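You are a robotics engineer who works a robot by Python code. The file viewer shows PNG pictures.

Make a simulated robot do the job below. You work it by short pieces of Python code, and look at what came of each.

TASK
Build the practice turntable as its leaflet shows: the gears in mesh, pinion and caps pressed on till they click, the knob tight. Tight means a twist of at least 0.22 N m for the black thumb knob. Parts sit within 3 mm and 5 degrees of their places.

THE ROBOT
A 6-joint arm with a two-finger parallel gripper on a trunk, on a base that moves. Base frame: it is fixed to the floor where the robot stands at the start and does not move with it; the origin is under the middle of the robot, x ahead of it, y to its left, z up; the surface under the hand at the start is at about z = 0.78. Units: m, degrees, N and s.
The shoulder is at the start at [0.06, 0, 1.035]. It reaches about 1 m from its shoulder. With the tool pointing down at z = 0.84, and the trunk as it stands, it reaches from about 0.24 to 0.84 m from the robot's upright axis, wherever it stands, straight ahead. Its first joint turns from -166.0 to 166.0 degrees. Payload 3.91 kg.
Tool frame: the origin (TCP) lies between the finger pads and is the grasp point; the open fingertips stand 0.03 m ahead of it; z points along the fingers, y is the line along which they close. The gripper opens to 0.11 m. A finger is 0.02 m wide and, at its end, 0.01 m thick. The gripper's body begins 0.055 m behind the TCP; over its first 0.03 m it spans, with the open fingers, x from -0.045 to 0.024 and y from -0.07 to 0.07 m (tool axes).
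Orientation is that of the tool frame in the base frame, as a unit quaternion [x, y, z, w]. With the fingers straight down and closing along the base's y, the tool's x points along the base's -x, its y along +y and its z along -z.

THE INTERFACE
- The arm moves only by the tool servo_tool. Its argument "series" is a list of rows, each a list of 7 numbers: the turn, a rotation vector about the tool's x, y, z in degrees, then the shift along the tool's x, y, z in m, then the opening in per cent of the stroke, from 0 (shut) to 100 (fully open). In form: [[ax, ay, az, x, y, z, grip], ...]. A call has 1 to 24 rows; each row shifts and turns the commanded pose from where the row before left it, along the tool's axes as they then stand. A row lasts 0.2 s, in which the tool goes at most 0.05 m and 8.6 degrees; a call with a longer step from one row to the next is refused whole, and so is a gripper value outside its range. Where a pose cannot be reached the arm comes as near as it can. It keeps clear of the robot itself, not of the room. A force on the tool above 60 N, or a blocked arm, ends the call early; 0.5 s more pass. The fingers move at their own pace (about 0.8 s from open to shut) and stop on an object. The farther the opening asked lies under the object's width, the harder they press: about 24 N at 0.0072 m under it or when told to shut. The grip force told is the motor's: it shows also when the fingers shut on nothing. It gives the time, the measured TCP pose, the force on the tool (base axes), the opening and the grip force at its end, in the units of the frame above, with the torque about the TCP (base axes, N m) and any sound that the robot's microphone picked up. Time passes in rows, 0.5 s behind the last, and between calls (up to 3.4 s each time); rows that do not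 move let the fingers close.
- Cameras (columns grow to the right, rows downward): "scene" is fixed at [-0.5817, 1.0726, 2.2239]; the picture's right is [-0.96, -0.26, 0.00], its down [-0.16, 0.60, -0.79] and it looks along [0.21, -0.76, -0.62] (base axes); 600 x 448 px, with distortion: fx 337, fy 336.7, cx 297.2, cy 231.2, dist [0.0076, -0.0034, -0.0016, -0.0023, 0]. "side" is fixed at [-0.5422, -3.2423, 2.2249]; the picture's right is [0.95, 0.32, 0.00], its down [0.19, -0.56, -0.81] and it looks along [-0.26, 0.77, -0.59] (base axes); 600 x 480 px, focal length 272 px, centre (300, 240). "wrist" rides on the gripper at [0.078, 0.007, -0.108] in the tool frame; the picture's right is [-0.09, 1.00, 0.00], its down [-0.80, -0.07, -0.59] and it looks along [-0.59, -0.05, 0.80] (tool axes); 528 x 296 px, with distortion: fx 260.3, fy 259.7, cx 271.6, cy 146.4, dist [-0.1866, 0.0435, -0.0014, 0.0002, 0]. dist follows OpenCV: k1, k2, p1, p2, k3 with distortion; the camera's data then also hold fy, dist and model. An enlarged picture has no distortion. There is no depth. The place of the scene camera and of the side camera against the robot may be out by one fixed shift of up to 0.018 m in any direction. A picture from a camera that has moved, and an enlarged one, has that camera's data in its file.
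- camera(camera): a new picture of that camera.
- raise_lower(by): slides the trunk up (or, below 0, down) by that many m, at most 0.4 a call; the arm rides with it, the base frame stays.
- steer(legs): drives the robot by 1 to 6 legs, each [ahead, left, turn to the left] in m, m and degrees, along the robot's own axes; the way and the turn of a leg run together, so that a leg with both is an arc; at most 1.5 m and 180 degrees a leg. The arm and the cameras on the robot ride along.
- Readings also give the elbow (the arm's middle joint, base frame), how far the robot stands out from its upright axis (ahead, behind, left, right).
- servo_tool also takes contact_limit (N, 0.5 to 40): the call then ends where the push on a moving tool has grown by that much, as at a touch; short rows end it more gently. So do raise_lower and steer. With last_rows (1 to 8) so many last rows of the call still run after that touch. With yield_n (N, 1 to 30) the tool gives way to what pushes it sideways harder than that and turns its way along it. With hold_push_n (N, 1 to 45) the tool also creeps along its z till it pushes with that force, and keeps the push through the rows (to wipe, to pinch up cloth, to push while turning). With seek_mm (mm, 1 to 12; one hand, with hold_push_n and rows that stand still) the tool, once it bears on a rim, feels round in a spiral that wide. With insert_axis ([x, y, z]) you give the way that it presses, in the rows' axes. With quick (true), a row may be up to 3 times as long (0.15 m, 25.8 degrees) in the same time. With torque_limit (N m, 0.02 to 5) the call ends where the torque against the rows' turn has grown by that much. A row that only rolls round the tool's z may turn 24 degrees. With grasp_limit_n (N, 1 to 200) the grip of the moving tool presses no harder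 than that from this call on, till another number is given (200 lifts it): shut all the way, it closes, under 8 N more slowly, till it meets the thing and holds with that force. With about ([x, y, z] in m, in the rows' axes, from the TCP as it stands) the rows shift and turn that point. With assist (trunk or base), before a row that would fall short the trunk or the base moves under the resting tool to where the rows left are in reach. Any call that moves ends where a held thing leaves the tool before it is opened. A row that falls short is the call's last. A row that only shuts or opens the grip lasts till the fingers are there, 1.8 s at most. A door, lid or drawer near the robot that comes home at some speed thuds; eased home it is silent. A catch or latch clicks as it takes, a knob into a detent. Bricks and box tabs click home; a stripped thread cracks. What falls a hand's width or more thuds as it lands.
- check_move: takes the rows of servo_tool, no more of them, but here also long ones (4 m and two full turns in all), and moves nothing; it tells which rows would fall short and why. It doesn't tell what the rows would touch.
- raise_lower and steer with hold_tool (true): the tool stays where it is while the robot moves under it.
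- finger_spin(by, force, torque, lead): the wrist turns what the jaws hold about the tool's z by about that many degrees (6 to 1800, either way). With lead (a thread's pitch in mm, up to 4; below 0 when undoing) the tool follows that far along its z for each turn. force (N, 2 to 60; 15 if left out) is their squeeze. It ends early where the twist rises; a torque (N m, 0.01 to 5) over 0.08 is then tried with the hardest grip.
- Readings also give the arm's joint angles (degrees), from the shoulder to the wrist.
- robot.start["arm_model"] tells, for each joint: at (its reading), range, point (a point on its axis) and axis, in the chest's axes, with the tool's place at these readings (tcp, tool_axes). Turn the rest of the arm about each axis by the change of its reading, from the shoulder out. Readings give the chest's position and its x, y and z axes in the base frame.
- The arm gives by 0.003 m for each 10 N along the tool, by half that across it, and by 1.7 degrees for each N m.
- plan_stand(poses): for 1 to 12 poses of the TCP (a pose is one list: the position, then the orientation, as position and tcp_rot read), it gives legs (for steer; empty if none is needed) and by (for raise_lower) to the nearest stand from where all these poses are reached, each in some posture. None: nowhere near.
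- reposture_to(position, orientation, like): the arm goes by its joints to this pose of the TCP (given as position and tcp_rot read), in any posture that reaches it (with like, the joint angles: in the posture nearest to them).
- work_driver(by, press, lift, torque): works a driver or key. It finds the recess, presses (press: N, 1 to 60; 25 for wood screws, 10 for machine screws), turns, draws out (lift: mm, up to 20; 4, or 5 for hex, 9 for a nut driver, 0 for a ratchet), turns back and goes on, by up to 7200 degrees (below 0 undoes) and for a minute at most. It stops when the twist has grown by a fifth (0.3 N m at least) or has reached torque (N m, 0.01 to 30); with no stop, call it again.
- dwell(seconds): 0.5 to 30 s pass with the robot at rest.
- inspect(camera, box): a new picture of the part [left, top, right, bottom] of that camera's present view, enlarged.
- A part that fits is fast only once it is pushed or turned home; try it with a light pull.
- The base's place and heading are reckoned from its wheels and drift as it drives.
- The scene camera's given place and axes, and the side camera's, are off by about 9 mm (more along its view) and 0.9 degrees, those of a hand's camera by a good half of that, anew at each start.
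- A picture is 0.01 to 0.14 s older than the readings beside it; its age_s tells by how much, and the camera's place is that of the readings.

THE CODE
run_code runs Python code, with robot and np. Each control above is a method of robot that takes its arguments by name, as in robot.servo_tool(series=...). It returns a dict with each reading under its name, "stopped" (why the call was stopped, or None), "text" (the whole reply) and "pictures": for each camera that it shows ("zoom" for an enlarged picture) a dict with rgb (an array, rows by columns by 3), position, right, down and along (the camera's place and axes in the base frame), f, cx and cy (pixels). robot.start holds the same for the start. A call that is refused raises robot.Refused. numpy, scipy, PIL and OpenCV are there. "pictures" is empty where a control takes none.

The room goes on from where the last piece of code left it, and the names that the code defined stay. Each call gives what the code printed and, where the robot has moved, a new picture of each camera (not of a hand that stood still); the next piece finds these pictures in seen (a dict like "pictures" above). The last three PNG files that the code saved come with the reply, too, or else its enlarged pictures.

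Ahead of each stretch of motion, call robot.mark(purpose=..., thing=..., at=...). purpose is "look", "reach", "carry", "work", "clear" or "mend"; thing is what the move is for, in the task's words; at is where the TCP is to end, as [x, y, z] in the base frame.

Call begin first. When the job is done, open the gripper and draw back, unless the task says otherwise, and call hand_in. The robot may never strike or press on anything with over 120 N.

Request:
begin()

```text
The code runs in /workdir/runs/start0.
time_s: 0.0
position: [0.4624, 0.1813, 1.1933]
tcp_rot: [-0.001, 1.0, 0.0, 0.0]
force: [-0.9, 0.4, -0.2]
wrist_torque: [0.01, -0.01, 0.03]
opening: 0.1098
grip_force: 0.0
joint angles: [-32.7, 17.0, 0.0, 74.9, 0.0, 88.0, 32.7]
elbow: [0.1255, 0.0399, 1.461]
trunk travel left (down, up): [-0.45, 0.09]
robot x, y, heading: [0.0003, 0.0009, 0.0]
stands out: [0.512, 0.28, 0.284, 0.28]
chest position: [0.0001, 0.0007, 1.0349]
chest axes: [[1.0, 0.0, -0.0006], [0.0, 1.0, -0.0006], [0.0006, 0.0006, 1.0]]
at 0 s; pictures: scene, wrist, side
```

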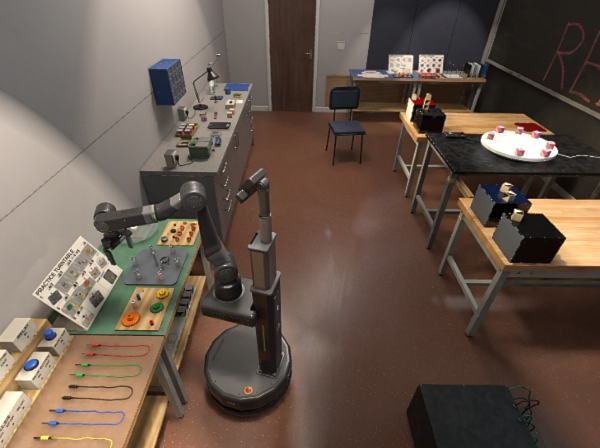

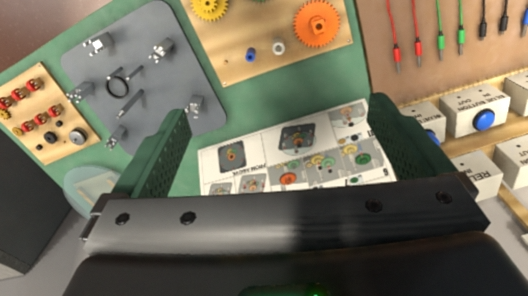

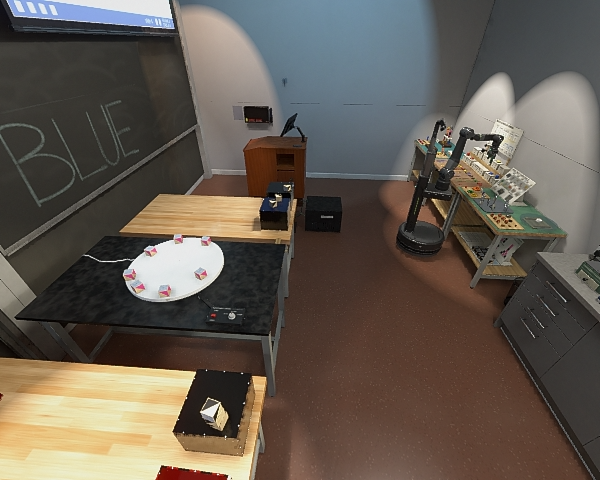

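```python
from PIL import Image
import cv2
print(robot.start.keys())
print(robot.start['arm_model'])
for k,v in robot.start['pictures'].items():
    print(k,{a:(b if a!='rgb' else b.shape) for a,b in v.items()})
r=robot.inspect(camera='scene',box=[25,225,135,335])
print(r['text'])
Image.fromarray(r['pictures']['zoom']['rgb']).save('a.png')
print({a:(b if a!='rgb' else b.shape) for a,b in r['pictures']['zoom'].items()})
r=robot.inspect(camera='scene',box=[105,210,215,340])
Image.fromarray(r['pictures']['zoom']['rgb']).save('b.png')
r=robot.inspect(camera='side',box=[470,150,560,240])
Image.fromarray(r['pictures']['zoom']['rgb']).save('c.png')
```

```text
dict_keys(['stopped', 'text', 'time_s', 'position', 'tcp_rot', 'force', 'wrist_torque', 'opening', 'grip_force', 'joint angles', 'elbow', 'trunk travel left (down, up)', 'robot x, y, heading', 'stands out', 'chest position', 'chest axes', 'pictures', 'arm_model'])
{'at': [-32.69, 17.03, 0.0, 74.92, 0.0, 88.04, 32.69], 'range': [[-164.0, 164.0], [-84.0, 118.0], [0.0, 0.0], [2.0, 152.0], [-164.0, 164.0], [-115.0, 115.0], [-172.0, 172.0]], 'point': [[0.0595, -0.0005, -0.1798], [0.0594, -0.0006, 0.0002], [0.0912, 0.0197, 0.1235], [0.125, 0.0414, 0.426], [0.2205, 0.1027, 0.3722], [0.4615, 0.18, 0.364], [0.4616, 0.18, 0.294]], 'axis': [[0.0006, 0.0006, -1.0], [-0.5401, 0.8416, 0.0002], [0.0, 0.0, 0.0], [-0.5401, 0.8416, 0.0002], [0.8412, 0.5398, -0.0333], [-0.5401, 0.8416, 0.0001], [0.0007, 0.0006, -1.0]], 'slides': [False, False, False, False, False, False, False], 'tcp': [0.4617, 0.1801, 0.159], 'tool_axes': [[-1.0, 0.0001, -0.0007], [0.0001, 1.0, 0.0006], [0.0007, 0.0006, -1.0]]}
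scene {'position': array([-0.5817,  1.0726,  2.2239]), 'right': array([-0.9648, -0.2629,  0.    ]), 'down': array([-0.1626,  0.5969, -0.7857]), 'along': array([ 0.2065, -0.758 , -0.6187]), 'f': 337.0, 'cx': 297.2, 'cy': 231.2, 'fy': 336.7, 'dist': array([ 0.0076, -0.0034, -0.0016, -0.0023,  0.    ]), 'model': 'radial', 'age_s': 0.037, 'rgb': (448, 600, 3)}
wrist {'position': array([0.3853, 0.1884, 1.3013]), 'right': array([ 0.0872,  0.9962, -0.0012]), 'down': array([ 0.8007, -0.0694,  0.595 ]), 'along': array([ 0.5926, -0.0528, -0.8037]), 'f': 260.3, 'cx': 271.6, 'cy': 146.4, 'fy': 259.7, 'dist': array([-0.1866,  0.0435, -0.0014,  0.0002,  0.    ]), 'model': 'radial', 'age_s': 0.04, 'rgb': (296, 528, 3)}
side {'position': array([-0.5422, -3.2423,  2.2249]), 'right': array([0.9478, 0.319 , 0.    ]), 'down': array([ 0.187 , -0.5555, -0.8102]), 'along': array([-0.2585,  0.7679, -0.5862]), 'f': 272.4, 'cx': 300.0, 'cy': 240.0, 'age_s': 0.031, 'rgb': (480, 600, 3)}
4.07 times; it has an f, cx and cy of its own
{'position': array([-0.5817,  1.0726,  2.2239]), 'right': array([-0.9648, -0.2629,  0.    ]), 'down': array([-0.1626,  0.5969, -0.7857]), 'along': array([ 0.2065, -0.758 , -0.6187]), 'f': 1370.7, 'cx': 1177.1, 'cy': 24.7, 'age_s': 0.037, 'rgb': (447, 600, 3)}
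at 0 s; pictures: a.png, b.png, c.png
```

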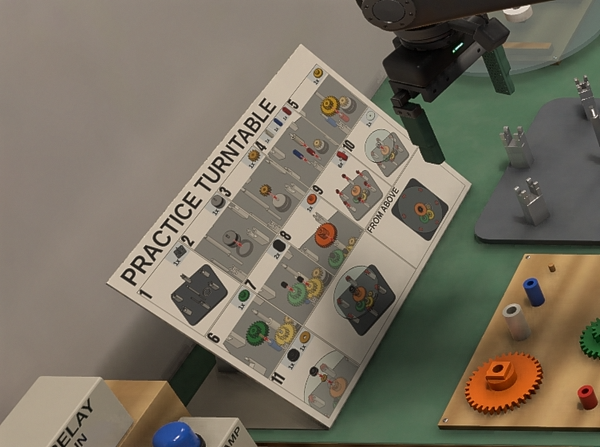

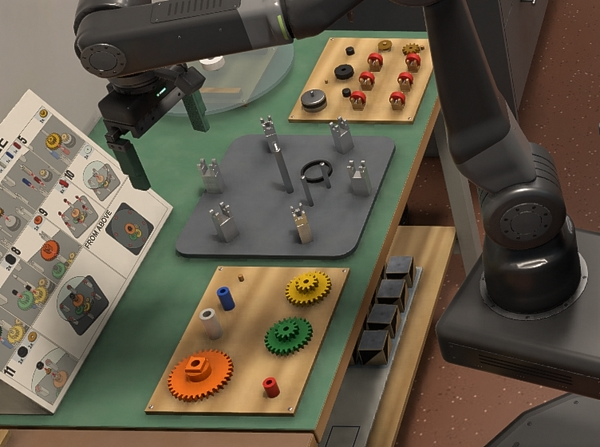

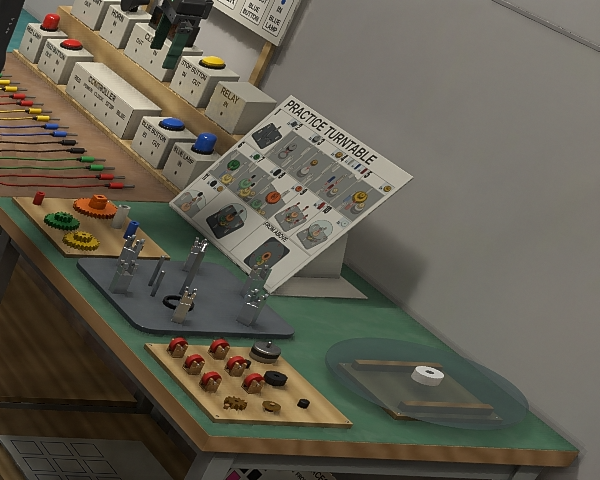

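```python
def zoom(cam,box,name=None):
    r=robot.inspect(camera=cam,box=box)
    z=r['pictures']['zoom']
    if name: Image.fromarray(z['rgb']).save(name)
    return z
z1=zoom('scene',[45,235,125,295],'a.png')
z2=zoom('scene',[35,275,115,335],'b.png')
z3=zoom('wrist',[190,95,400,205])
Image.fromarray(z3['rgb'][::-1,::-1]).resize((1056,592),Image.LANCZOS).save('c.png')
print(z3['rgb'].shape,z3['f'])
```

```text
(296, 528, 3) 623.8
at 0 s; pictures: a.png, b.png, c.png
```

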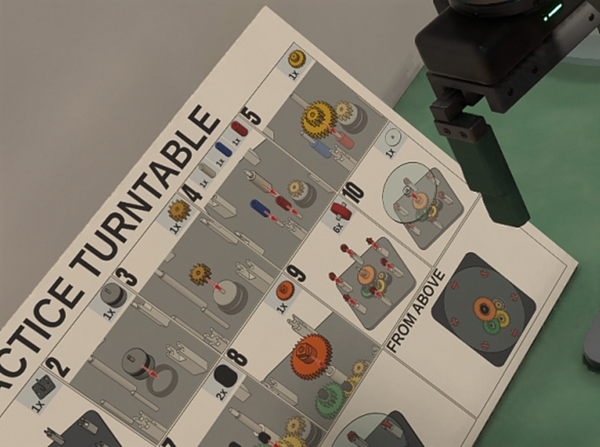

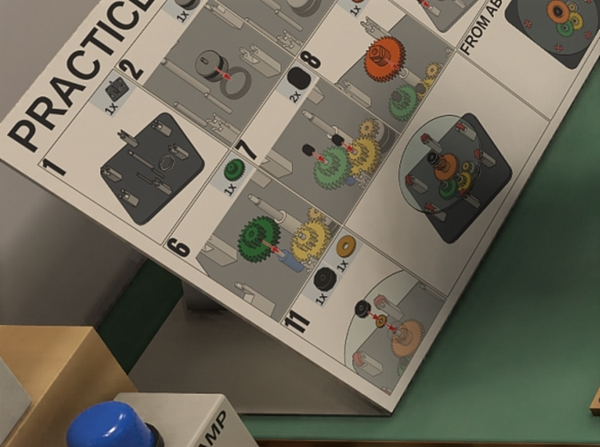

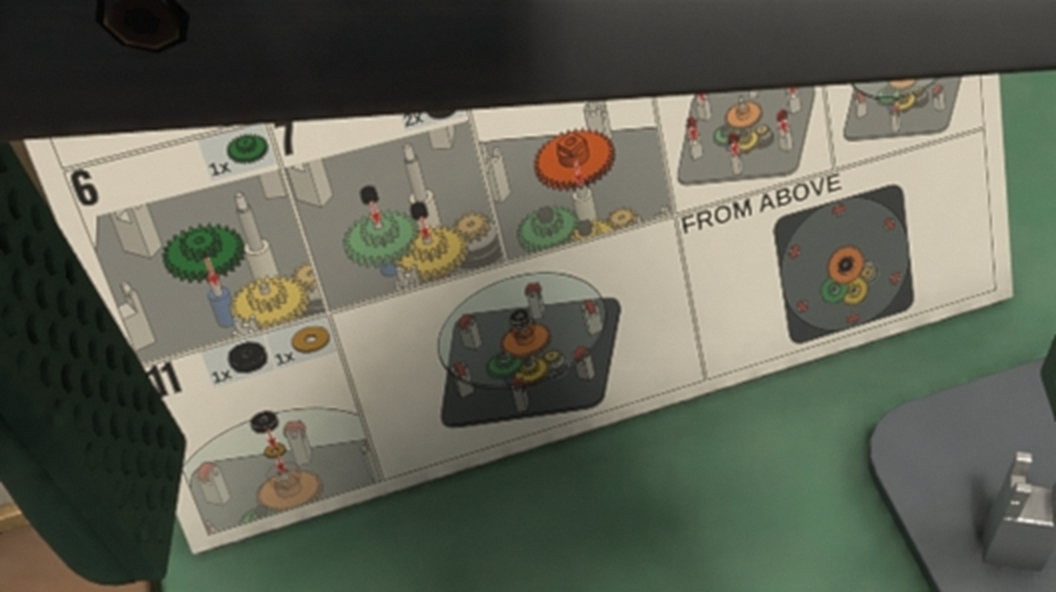

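```python
def proj(c,P):
    P=np.atleast_2d(np.array(P,float))-c['position']
    x=P@c['right']/(P@c['along']); y=P@c['down']/(P@c['along'])
    if 'dist' in c:
        k1,k2,p1,p2,k3=c['dist']; r2=x*x+y*y; g=1+k1*r2+k2*r2**2+k3*r2**3
        x,y=x*g+2*p1*x*y+p2*(r2+2*x*x), y*g+p1*(r2+2*y*y)+2*p2*x*y
    return np.stack([c['cx']+c['f']*x,c['cy']+c.get('fy',c['f'])*y],-1)
def ray(c,uv):
    uv=np.array(uv,float).reshape(-1,1,2)
    K=np.array([[c['f'],0,c['cx']],[0,c.get('fy',c['f']),c['cy']],[0,0,1]])
    xy=cv2.undistortPointsIter(uv,K,np.array(c.get('dist',np.zeros(5)),float),None,None,(3,100,1e-10)).reshape(-1,2)
    d=xy[:,:1]*c['right']+xy[:,1:]*c['down']+c['along']
    return d/np.linalg.norm(d,axis=1,keepdims=True)
def onz(c,uv,z):
    d=ray(c,uv); t=(z-c['position'][2])/d[:,2]
    return c['position']+d*t[:,None]
def tri(obs):
    A=np.zeros((3,3));b=np.zeros(3)
    for c,uv in obs:
        d=ray(c,uv)[0];M=np.eye(3)-np.outer(d,d);A+=M;b+=M@c['position']
    P=np.linalg.solve(A,b)
    return P,[np.round(proj(c,P)[0]-uv,1) for c,uv in obs]
np.set_printoptions(precision=4,suppress=True,linewidth=150)
zs=zoom('scene',[25,225,135,335])
# leaflet corners in zs: TL,TR,BR,BL
cs=np.array([[106,283],[302,44],[471,186],[330,428]],float)
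def rectify(cam,zc,corners,boxes,W=1500,H=1100):
    d=ray(zc,corners)
    out=np.zeros((H,W,3),np.uint8)
    for b in boxes:
        z=zoom(cam,b)
        uv=proj(z,z['position']+d)
        M=cv2.getPerspectiveTransform(np.float32(uv),np.float32([[0,0],[W,0],[W,H],[0,H]]))
        im=cv2.warpPerspective(z['rgb'],M,(W,H),flags=cv2.INTER_CUBIC)
        m=cv2.warpPerspective(np.ones(z['rgb'].shape[:2],np.uint8),M,(W,H),flags=cv2.INTER_NEAREST)
        m=cv2.erode(m,np.ones((7,7),np.uint8))
        out[m>0]=im[m>0]
    return out
o=rectify('scene',zs,cs,[[25,230,125,304],[25,270,125,344],[45,230,145,304]])
Image.fromarray(o).save('a.png')
zd=zoom('side',[470,150,560,240])
o=rectify('side',zd,np.array([[290,95],[413,177],[268,293],[169,203]],float),[[485,160,545,210]])
Image.fromarray(o).save('b.png')
```

```text
at 0 s; pictures: a.png, b.png
```

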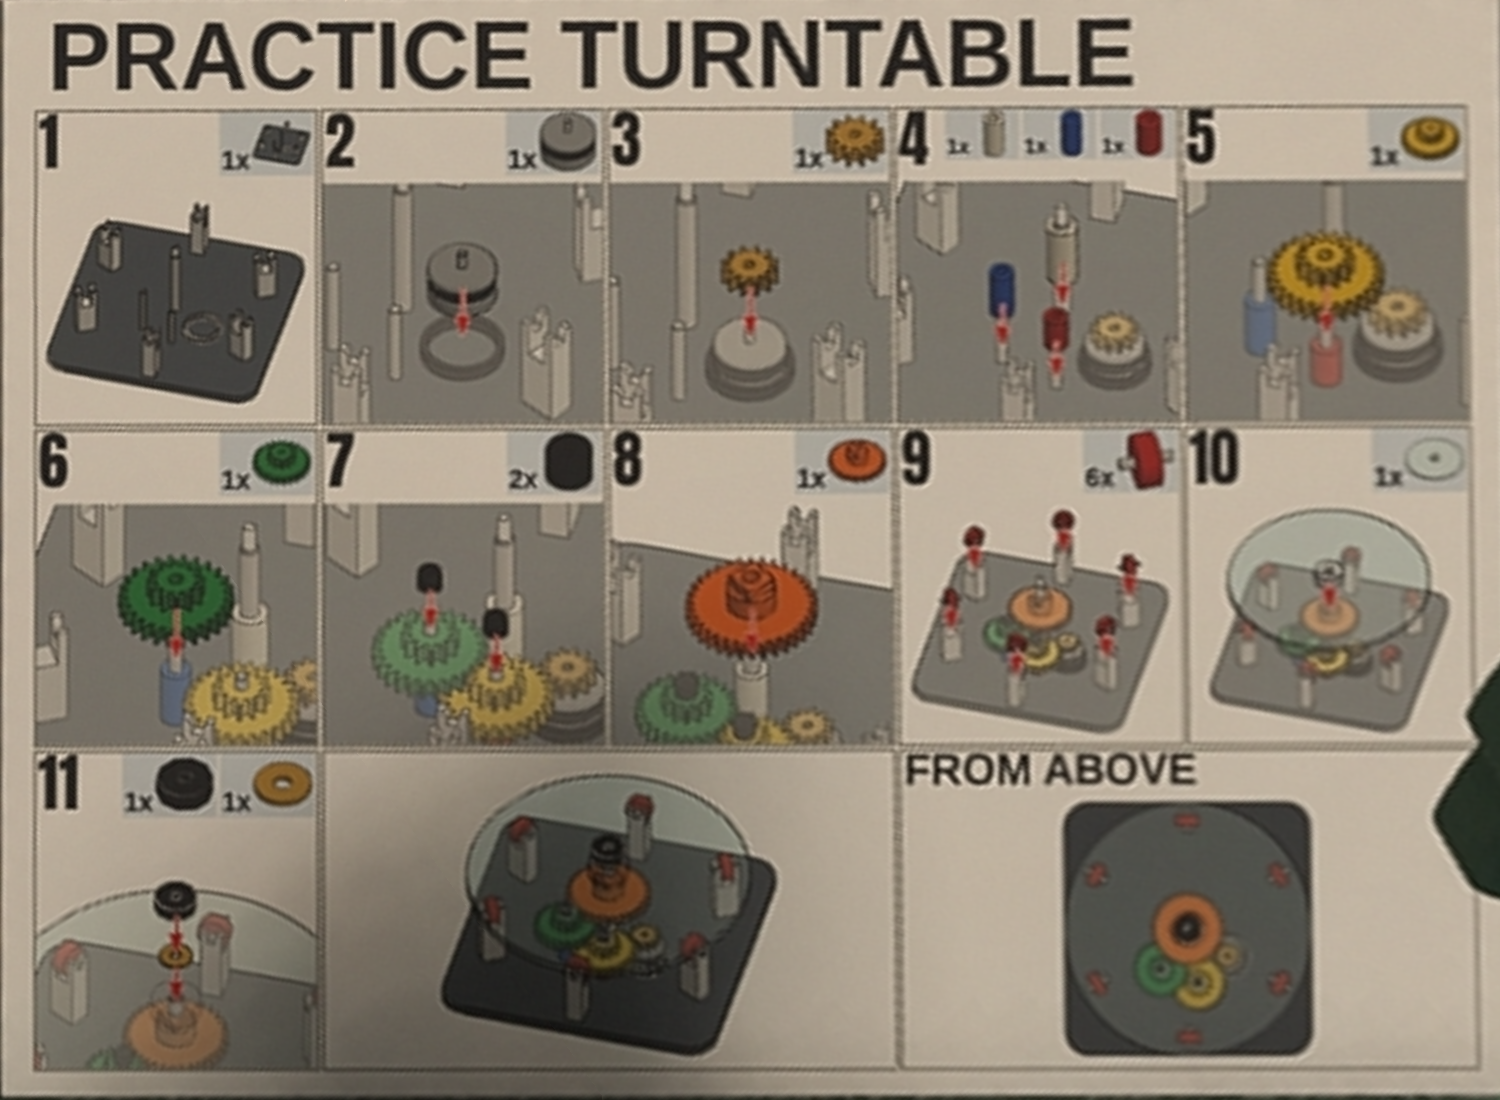

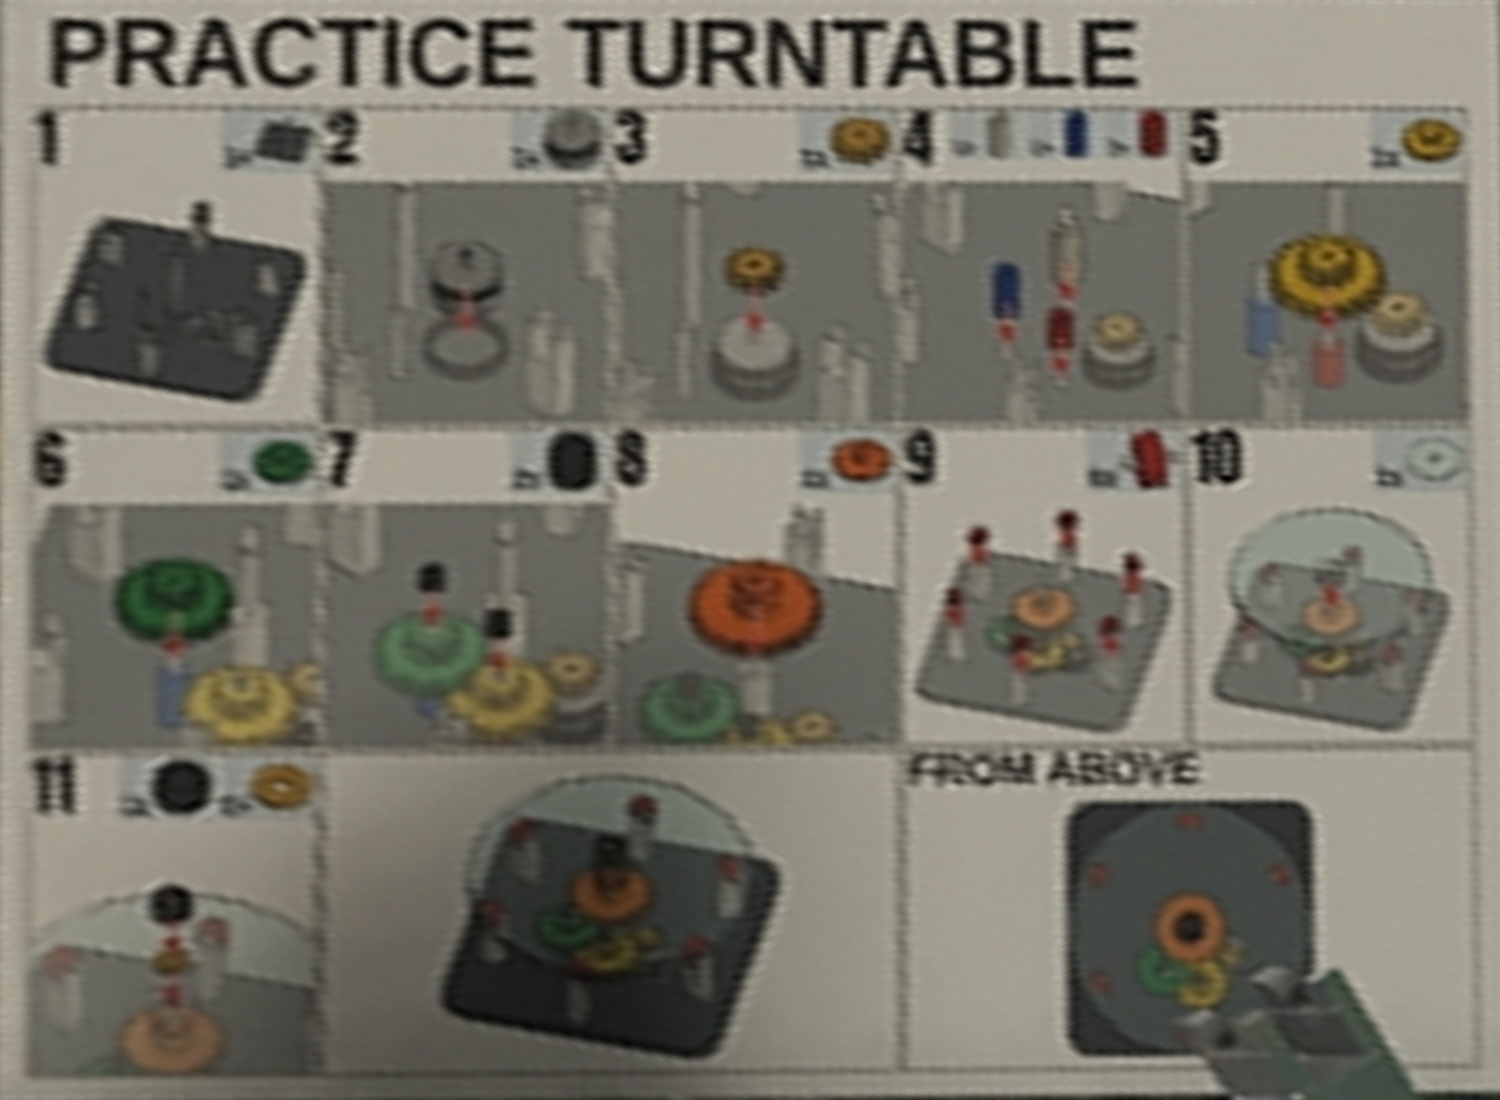

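```python
def big(z,name,s=2):
    Image.fromarray(z['rgb']).resize((z['rgb'].shape[1]*s,z['rgb'].shape[0]*s),Image.BICUBIC).save(name)
S1=zoom('scene',[135,208,215,268]); big(S1,'a.png')
S2=zoom('scene',[115,240,195,300]); big(S2,'b.png')
S3=zoom('scene',[105,278,185,338]); big(S3,'c.png')
```

```text
at 0 s; pictures: a.png, b.png, c.png
```

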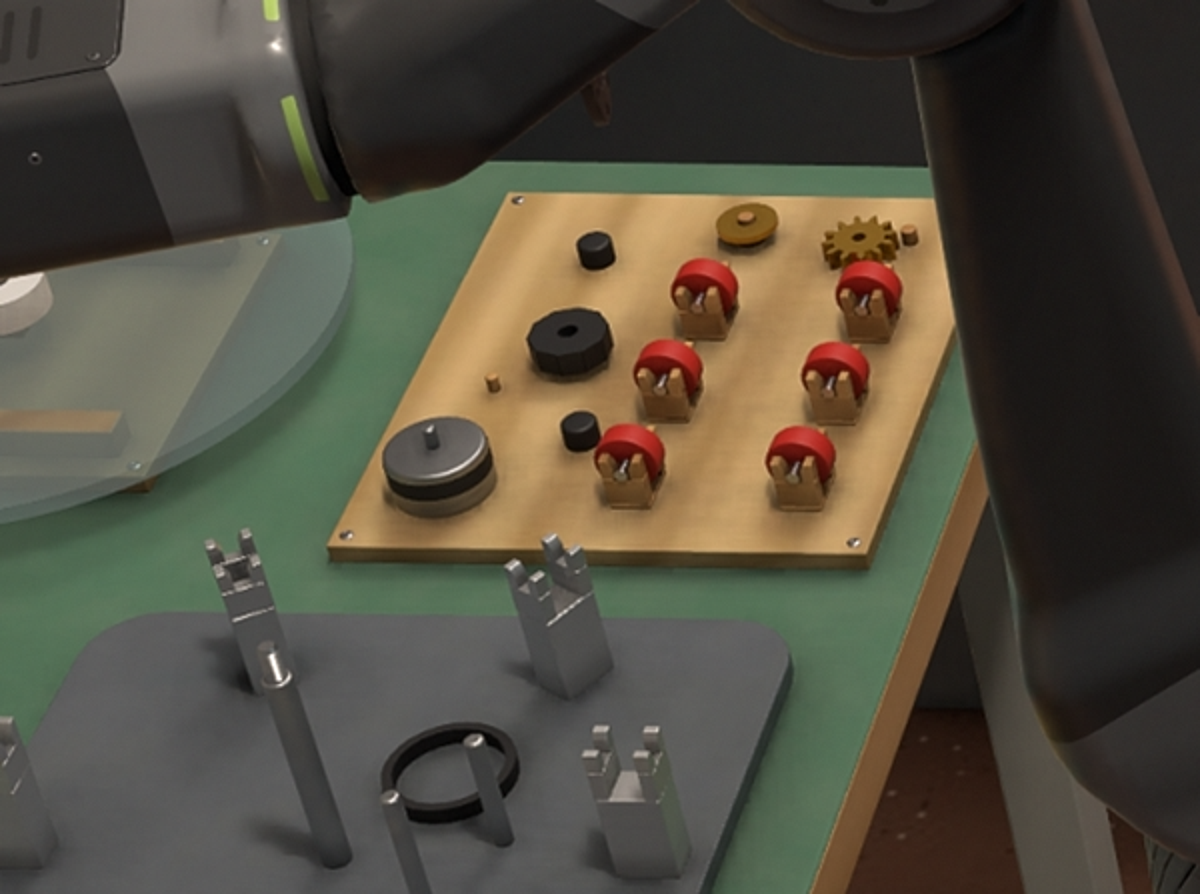

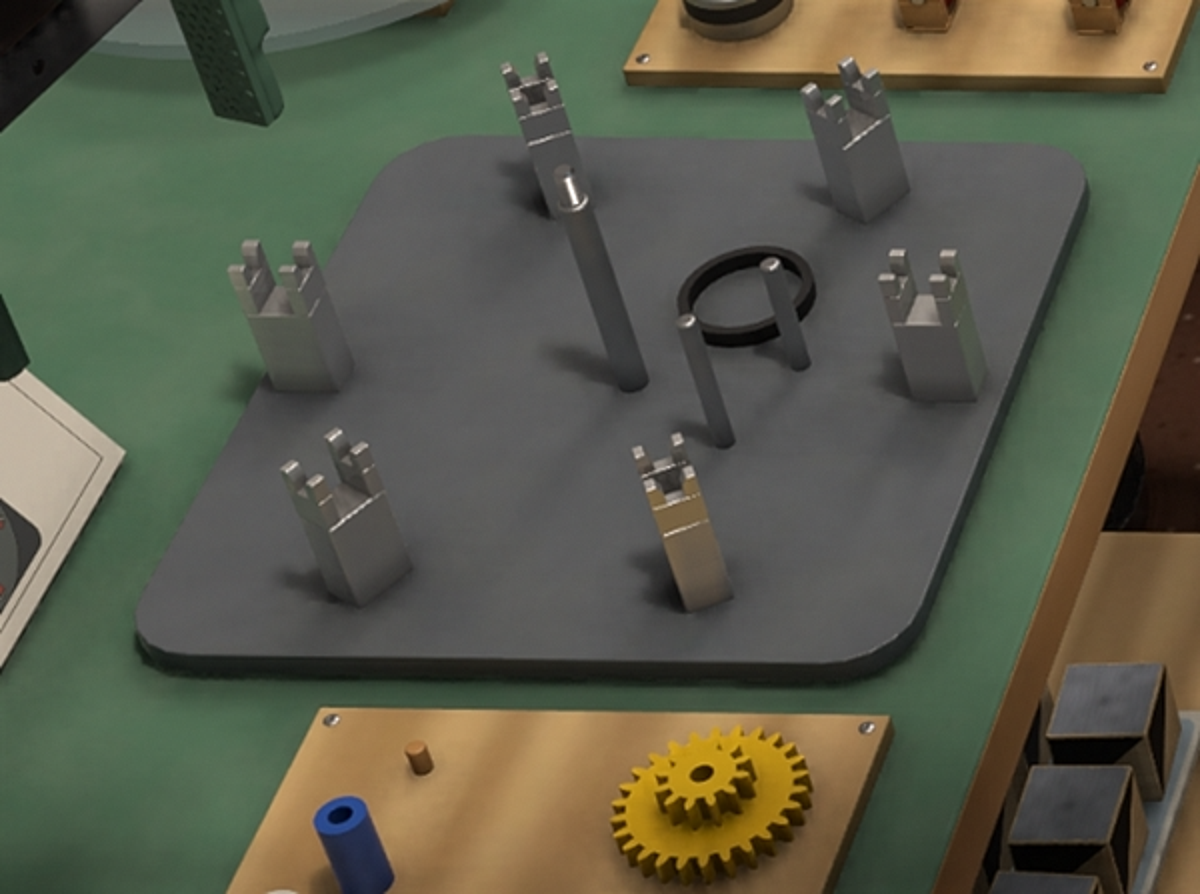

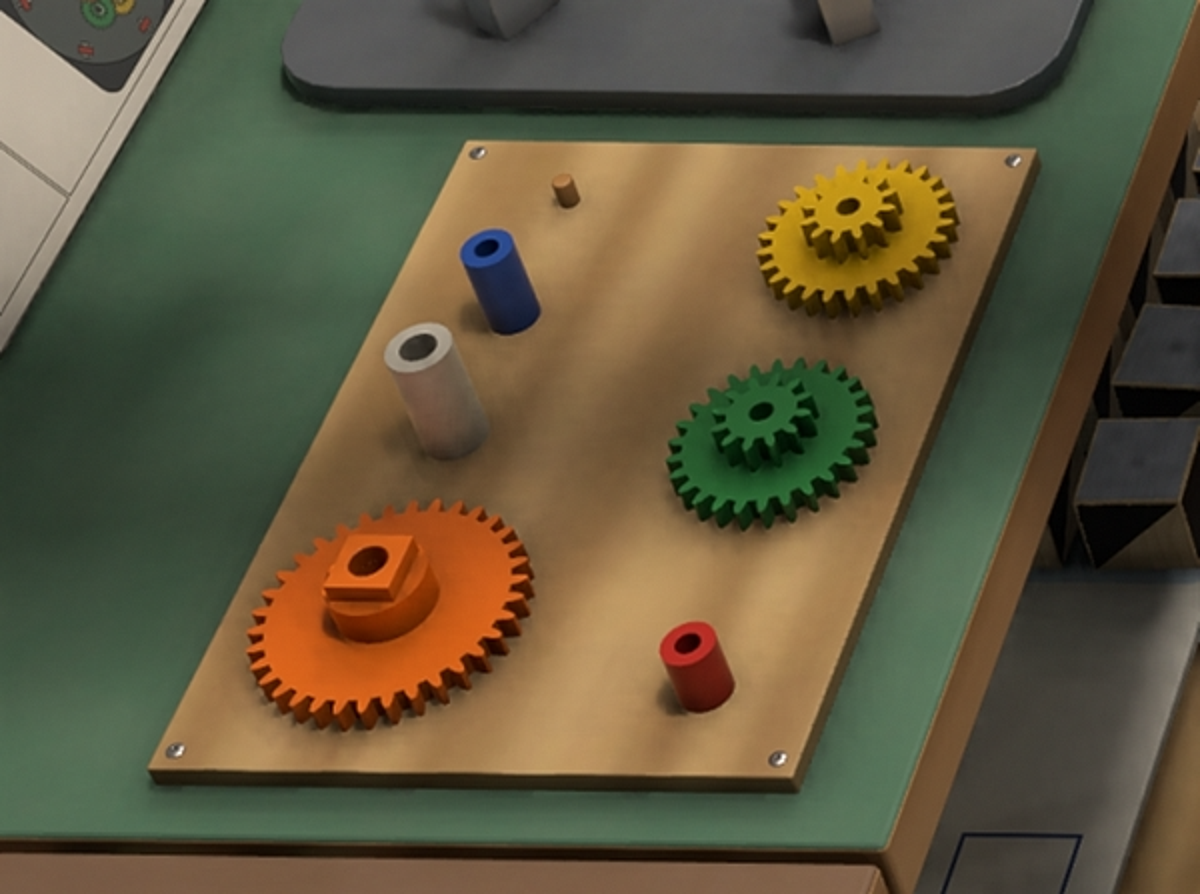

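```python
W1=zoom('wrist',[0,60,130,170]); big(W1,'a.png')
W2=zoom('wrist',[50,10,230,160]); big(W2,'b.png')
W3=zoom('wrist',[180,0,360,100]); big(W3,'c.png')
```

```text
at 0 s; pictures: a.png, b.png, c.png
```

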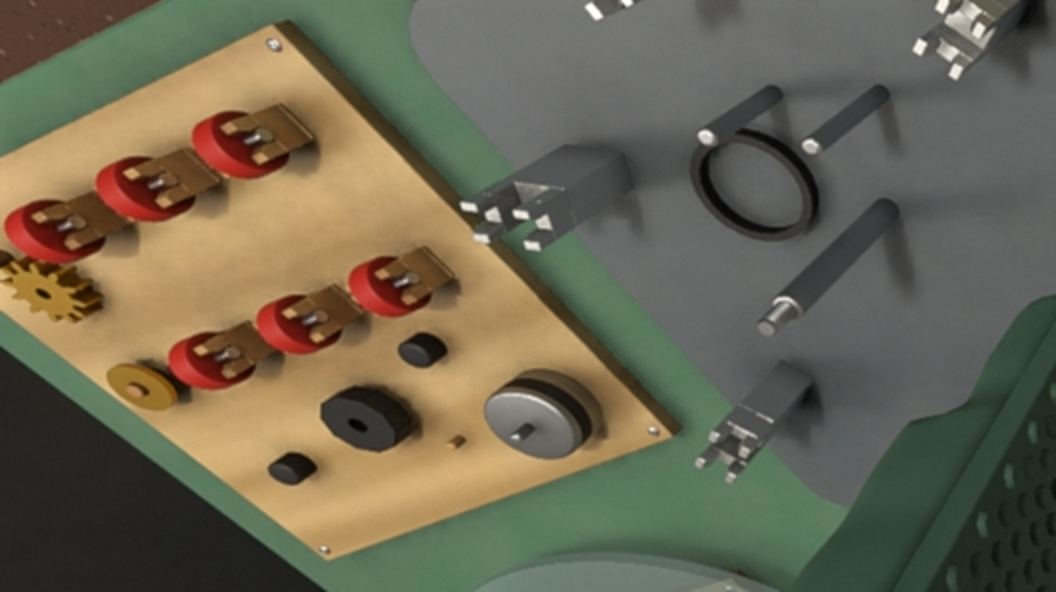

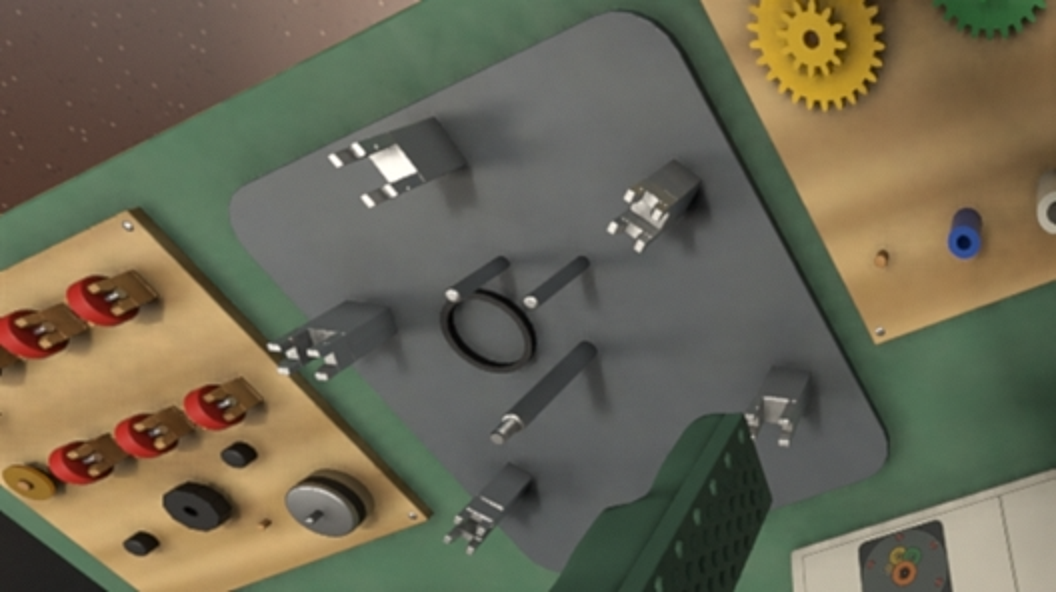

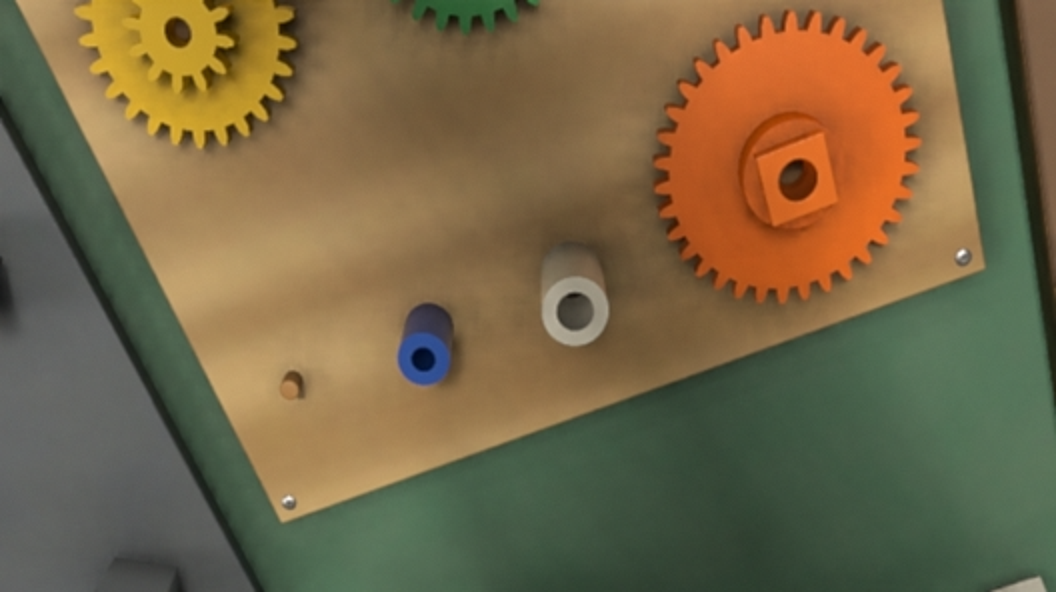

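```python
D1=zoom('side',[478,192,528,232]); big(D1,'a.png')
D2=zoom('side',[510,200,560,240]); big(D2,'b.png')
D3=zoom('side',[455,175,505,215]); big(D3,'c.png')
S4=zoom('scene',[90,200,170,260]); 
WS0=robot.start['pictures']['wrist']
W4=zoom('wrist',[40,150,160,230]);
for z in (S1,S2,S3,S4,D1,D2,D3,W1,W2,W3,W4): print(z['f'],z['cx'],z['cy'],z['rgb'].shape)
```

```text
2511.8 1207.3 172.4 (447, 600, 3)
2508.4 1353.8 -65.7 (447, 600, 3)
2511.8 1428.9 -349.3 (447, 600, 3)
2511.8 1539.6 231.3 (447, 600, 3)
3268.9 -2136.0 576.0 (480, 600, 3)
3268.9 -2520.0 480.0 (480, 600, 3)
3268.9 -1860.0 780.0 (480, 600, 3)
563.6 741.5 231.2 (296, 528, 3)
422.9 517.4 269.6 (296, 528, 3)
680.4 269.0 418.4 (296, 528, 3)
788.8 862.7 -11.8 (296, 528, 3)
at 0 s; pictures: a.png, b.png, c.png
```

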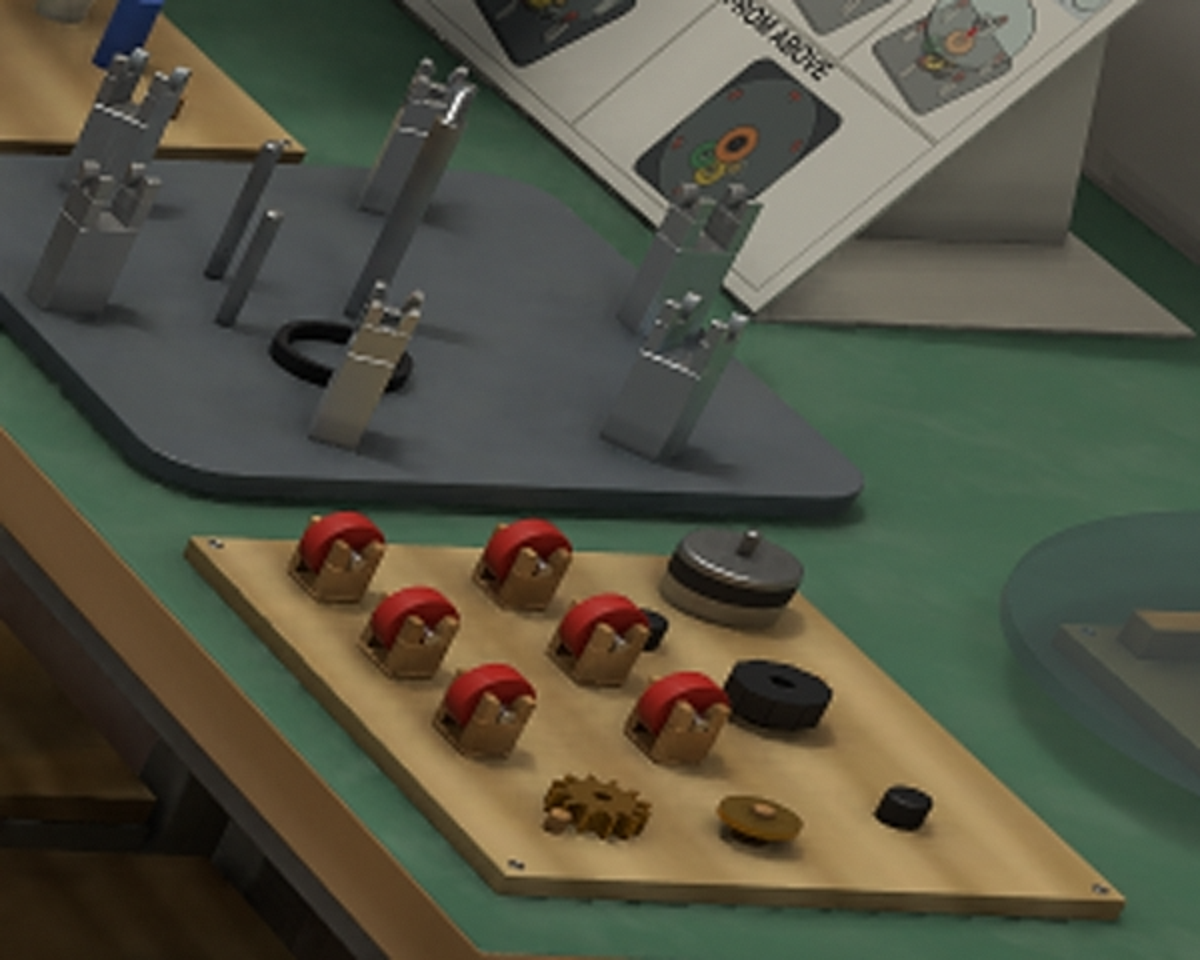

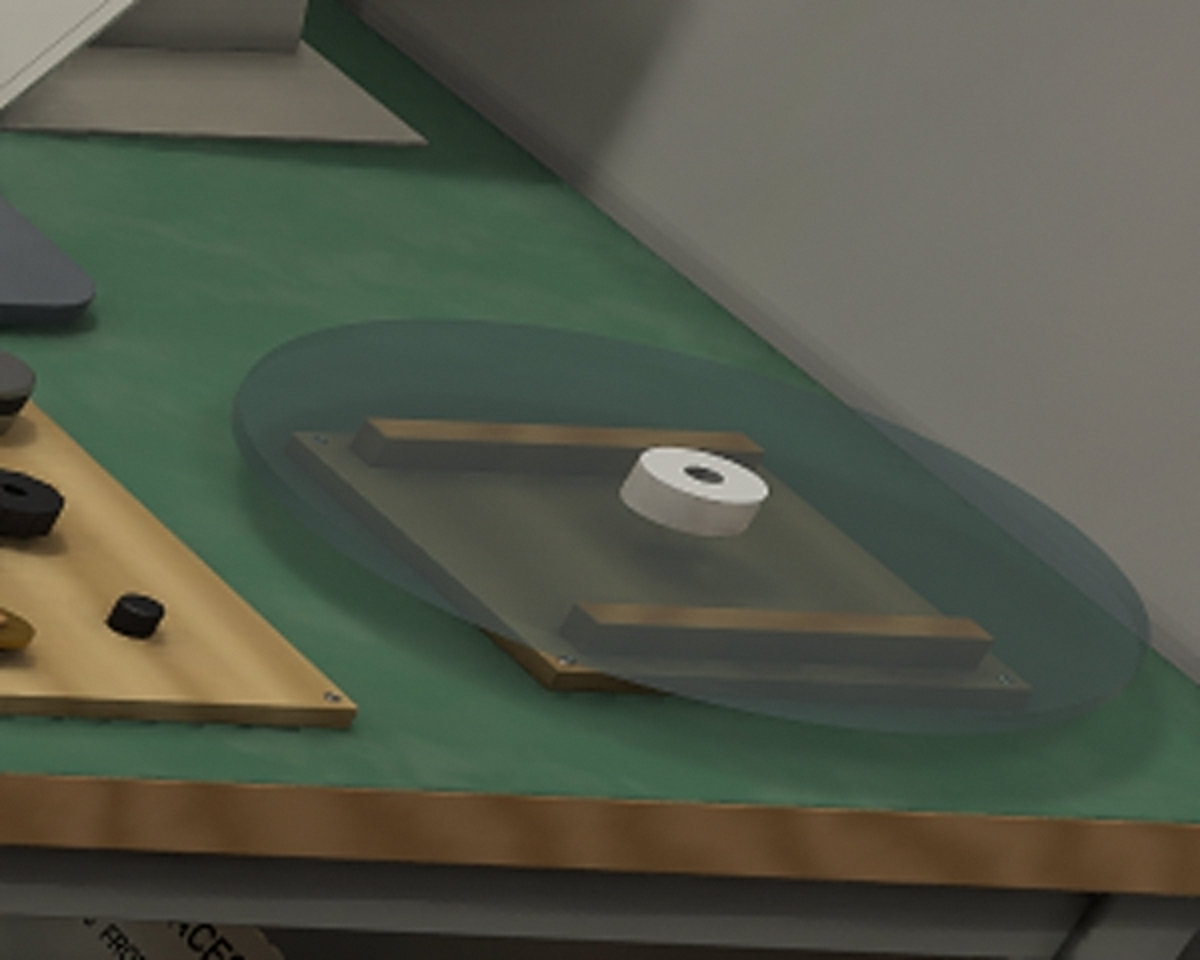

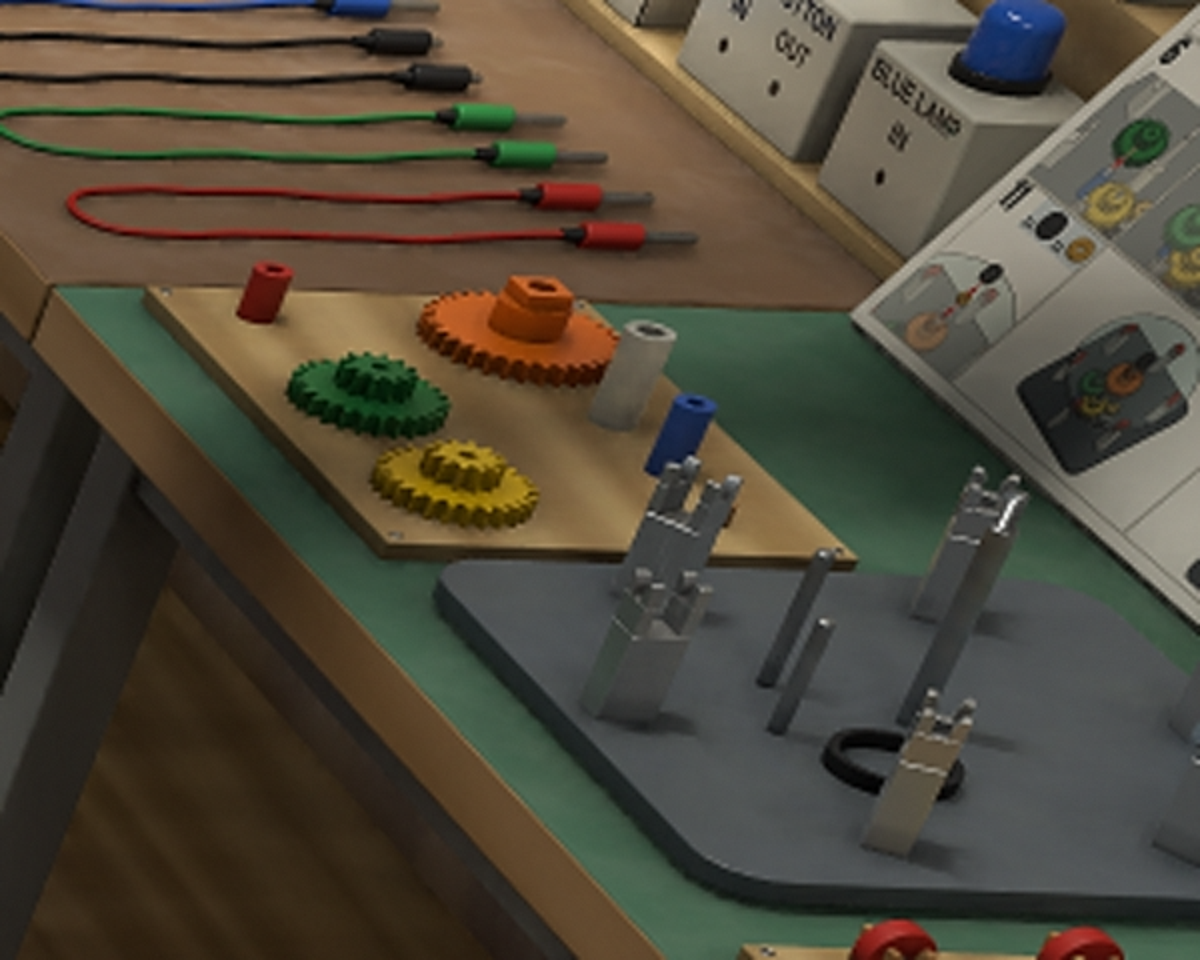

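```python
from scipy.spatial.transform import Rotation as Rot
from scipy.optimize import least_squares
def pose_of(r):
    return np.array(r['position'],float), Rot.from_quat(r['tcp_rot']).as_matrix()
OBS=[]
def addobs(c,kind,pts,s=2,sig=1.0):
    for n,uv in pts.items(): OBS.append((c,kind,n,np.array(uv,float)/s,sig))
addobs(S1,'scene',dict(A1=(346,535),A2=(853,542),A3=(517,201),mshaft=(430,429),cap1=(580,422),cap2=(595,241),knob=(568,330),washer=(746,216),pinion=(858,237),pinC=(267,648),pinY=(474,740),pinG=(391,797)))
addobs(S2,'scene',dict(pinC=(563,171),pinY=(770,263),pinG=(686,320),B1=(332,720),B2=(867,727),A1=(643,59),A2=(1150,66)))
addobs(S3,'scene',dict(B1=(477,153),B2=(1013,160),B3=(175,750),B4=(778,759),yellow=(848,206),green=(761,411),orange=(367,561),red=(688,643),blue=(486,246),white=(418,347)))
addobs(D1,'side',dict(A2=(216,543),A4=(515,864),A3=(1099,888),mshaft=(750,534),cap2=(908,796),knob=(783,681),washer=(762,809),pinion=(603,795),pinC=(467,88),pinG=(271,146),pinY=(273,214)),sig=1.5)
addobs(D3,'side',dict(B2=(397,536),B4=(166,291),B3=(581,305),red=(273,269),blue=(696,401),white=(650,329),orange=(541,286),yellow=(467,455),green=(378,367)),sig=1.5)
addobs(W1,'wrist',dict(A2=(274,45),A1=(653,431),A3=(324,550),mshaft=(516,436),cap1=(418,352),cap2=(287,470),knob=(357,424),washer=(135,391),pinion=(43,293),pinY=(706,136),pinG=(811,146),pinC=(766,326)),sig=.7)
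addobs(W2,'wrist',dict(B1=(880,332),yellow=(811,39),blue=(963,242)),sig=.7)
addobs(W3,'wrist',dict(B1=(289,502),B3=(963,256),yellow=(178,32),blue=(423,359),white=(575,311),orange=(797,179)),sig=.7)
CAL={k:np.zeros(6) for k in('scene','side','wrist')}
def fix(c,kind,cal=None):
    x=(cal or CAL)[kind]
    B=np.stack([c['right'],c['down'],c['along']],1)
    U,_,Vt=np.linalg.svd(B);B=U@Vt
    B2=B@Rot.from_rotvec(x[3:]).as_matrix()
    d={k:v for k,v in c.items()}
    d['position']=c['position']+B@x[:3]; d['right'],d['down'],d['along']=B2.T
    return d
PTS={}
EXTRA=[]
def BA(verbose=True):
    global CAL
    names=sorted({o[2] for o in OBS if sum(p[2]==o[2] for p in OBS)>1})
    for n in names:
        if n not in PTS: PTS[n]=tri([(fix(o[0],o[1]),o[3]) for o in OBS if o[2]==n])[0]
    kinds=['scene','side','wrist']
    cams={}
    for o in OBS:
        if o[2] in names: cams.setdefault(id(o[0]),[o[0],o[1],[]])[2].append(o)
    def f(x):
        cal={k:x[6*i:6*i+6] for i,k in enumerate(kinds)}
        P={n:x[18+3*i:21+3*i] for i,n in enumerate(names)}
        r=[]
        for c,k,os in cams.values():
            cc=fix(c,k,cal)
            r.append(((proj(cc,[P[o[2]] for o in os])-np.array([o[3] for o in os]))/np.array([[o[4]] for o in os])).ravel())
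        for k,sp,sr in(('scene',.012,.012),('side',.012,.012),('wrist',.0035,.006)):
            r.append(cal[k][:3]/sp); r.append(cal[k][3:]/sr)
        for e in EXTRA: r.append(np.atleast_1d(e(P,cal)))
        return np.concatenate(r)
    x0=np.concatenate([CAL[k] for k in kinds]+[PTS[n] for n in names])
    s=least_squares(f,x0,x_scale=1e-3,loss='soft_l1',f_scale=2.0)
    CAL={k:s.x[6*i:6*i+6] for i,k in enumerate(kinds)}
    C=np.linalg.inv(s.jac.T@s.jac); sd=np.sqrt(np.diag(C))
    for i,n in enumerate(names): PTS[n]=s.x[18+3*i:21+3*i]
    if verbose:
        for i,k in enumerate(kinds): print(k,CAL[k][:3]*1e3,np.degrees(CAL[k][3:]),'sd',sd[6*i:6*i+3]*1e3,np.degrees(sd[6*i+3:6*i+6]))
        for i,n in enumerate(names):
            print(n,PTS[n],'sd',np.round(sd[18+3*i:21+3*i]*1e3,1),' '.join(f"{o[1][:2]}{np.linalg.norm(proj(fix(o[0],o[1]),PTS[n])[0]-o[3]):.1f}" for o in OBS if o[2]==n))
def lev(P,cal):
    z=np.array([P[n][2] for n in('A1','A2','A3','A4','B1','B2','B3','B4') if n in P]); return (z-z.mean())/0.0003
EXTRA.append(lev)
BA()
```

```text
scene [ 7.9332 16.2538 -5.1975] [ 0.2067  0.4041 -0.6294] sd [7.3214 7.1069 7.6476] [0.1555 0.2192 0.2316]
side [1.667  0.0409 3.15  ] [-0.29   -0.2695 -0.2318] sd [10.7276  9.6945 11.1051] [0.1115 0.1675 0.2244]
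wrist [-1.0251  1.2272 -0.0874] [0.018  0.2536 0.3257] sd [3.4009 3.4264 3.3837] [0.2269 0.1717 0.1752]
A1 [ 0.6986 -0.2952  0.7914] sd [4.5 4.3 4.3] sc0.3 sc0.5 wr0.3
A2 [ 0.4855 -0.3522  0.7914] sd [4.2 4.3 4.3] sc0.4 sc0.7 si0.8 wr0.3
A3 [ 0.7624 -0.5331  0.7914] sd [4.8 4.9 4.3] sc1.0 si0.7 wr0.5
B1 [0.5899 0.0733 0.7913] sd [4.2 3.7 4.3] sc0.9 sc0.2 wr0.5 wr0.1
B2 [0.3959 0.0215 0.7913] sd [4.  3.7 4.3] sc0.6 sc0.4 si0.4
B3 [0.5213 0.3299 0.7914] sd [4.2 3.9 4.3] sc0.1 si1.7 wr0.3
B4 [0.3272 0.2785 0.7914] sd [4.  3.7 4.3] sc0.1 si0.4
blue [0.5282 0.1376 0.8288] sd [4.  3.7 4.4] sc0.2 si0.4 wr0.1 wr0.2
cap1 [ 0.6359 -0.3826  0.7992] sd [4.8 5.5 5.2] sc1.4 wr0.6
cap2 [ 0.7002 -0.5015  0.8008] sd [4.6 4.7 4.4] sc1.3 si1.0 wr0.8
green [0.4015 0.1661 0.8135] sd [4.  3.7 4.4] sc0.4 si1.0
knob [ 0.6701 -0.4324  0.8081] sd [4.5 4.6 4.4] sc0.1 si0.6 wr0.3
mshaft [ 0.6749 -0.3358  0.8243] sd [4.3 4.4 4.3] sc0.0 si0.6 wr0.2
orange [0.4839 0.2652 0.8242] sd [4.  3.7 4.3] sc0.5 si0.5 wr0.2
pinC [ 0.5831 -0.1142  0.908 ] sd [4.  3.9 4.2] sc0.2 sc0.1 si0.7 wr0.2
pinG [ 0.5287 -0.0942  0.8607] sd [4.  3.8 4.2] sc0.4 sc0.2 si0.5 wr0.3
pinY [ 0.5244 -0.1417  0.8501] sd [4.  3.9 4.2] sc0.2 sc0.2 si0.2 wr0.1
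pinion [ 0.5855 -0.5403  0.8015] sd [4.5 4.8 4.3] sc0.6 si0.4 wr0.2
red [0.3655 0.2612 0.8175] sd [4.1 3.7 4.5] sc0.1 si0.2
washer [ 0.6412 -0.5365  0.8045] sd [4.6 4.8 4.4] sc0.2 si0.8 wr0.4
white [0.5141 0.1907 0.8393] sd [4.  3.7 4.3] sc0.2 si0.3 wr0.1
yellow [0.4266 0.0743 0.8132] sd [4.  3.6 4.3] sc0.2 si0.5 wr0.1 wr0.1
at 0 s; pictures: none, as the robot has not moved
```

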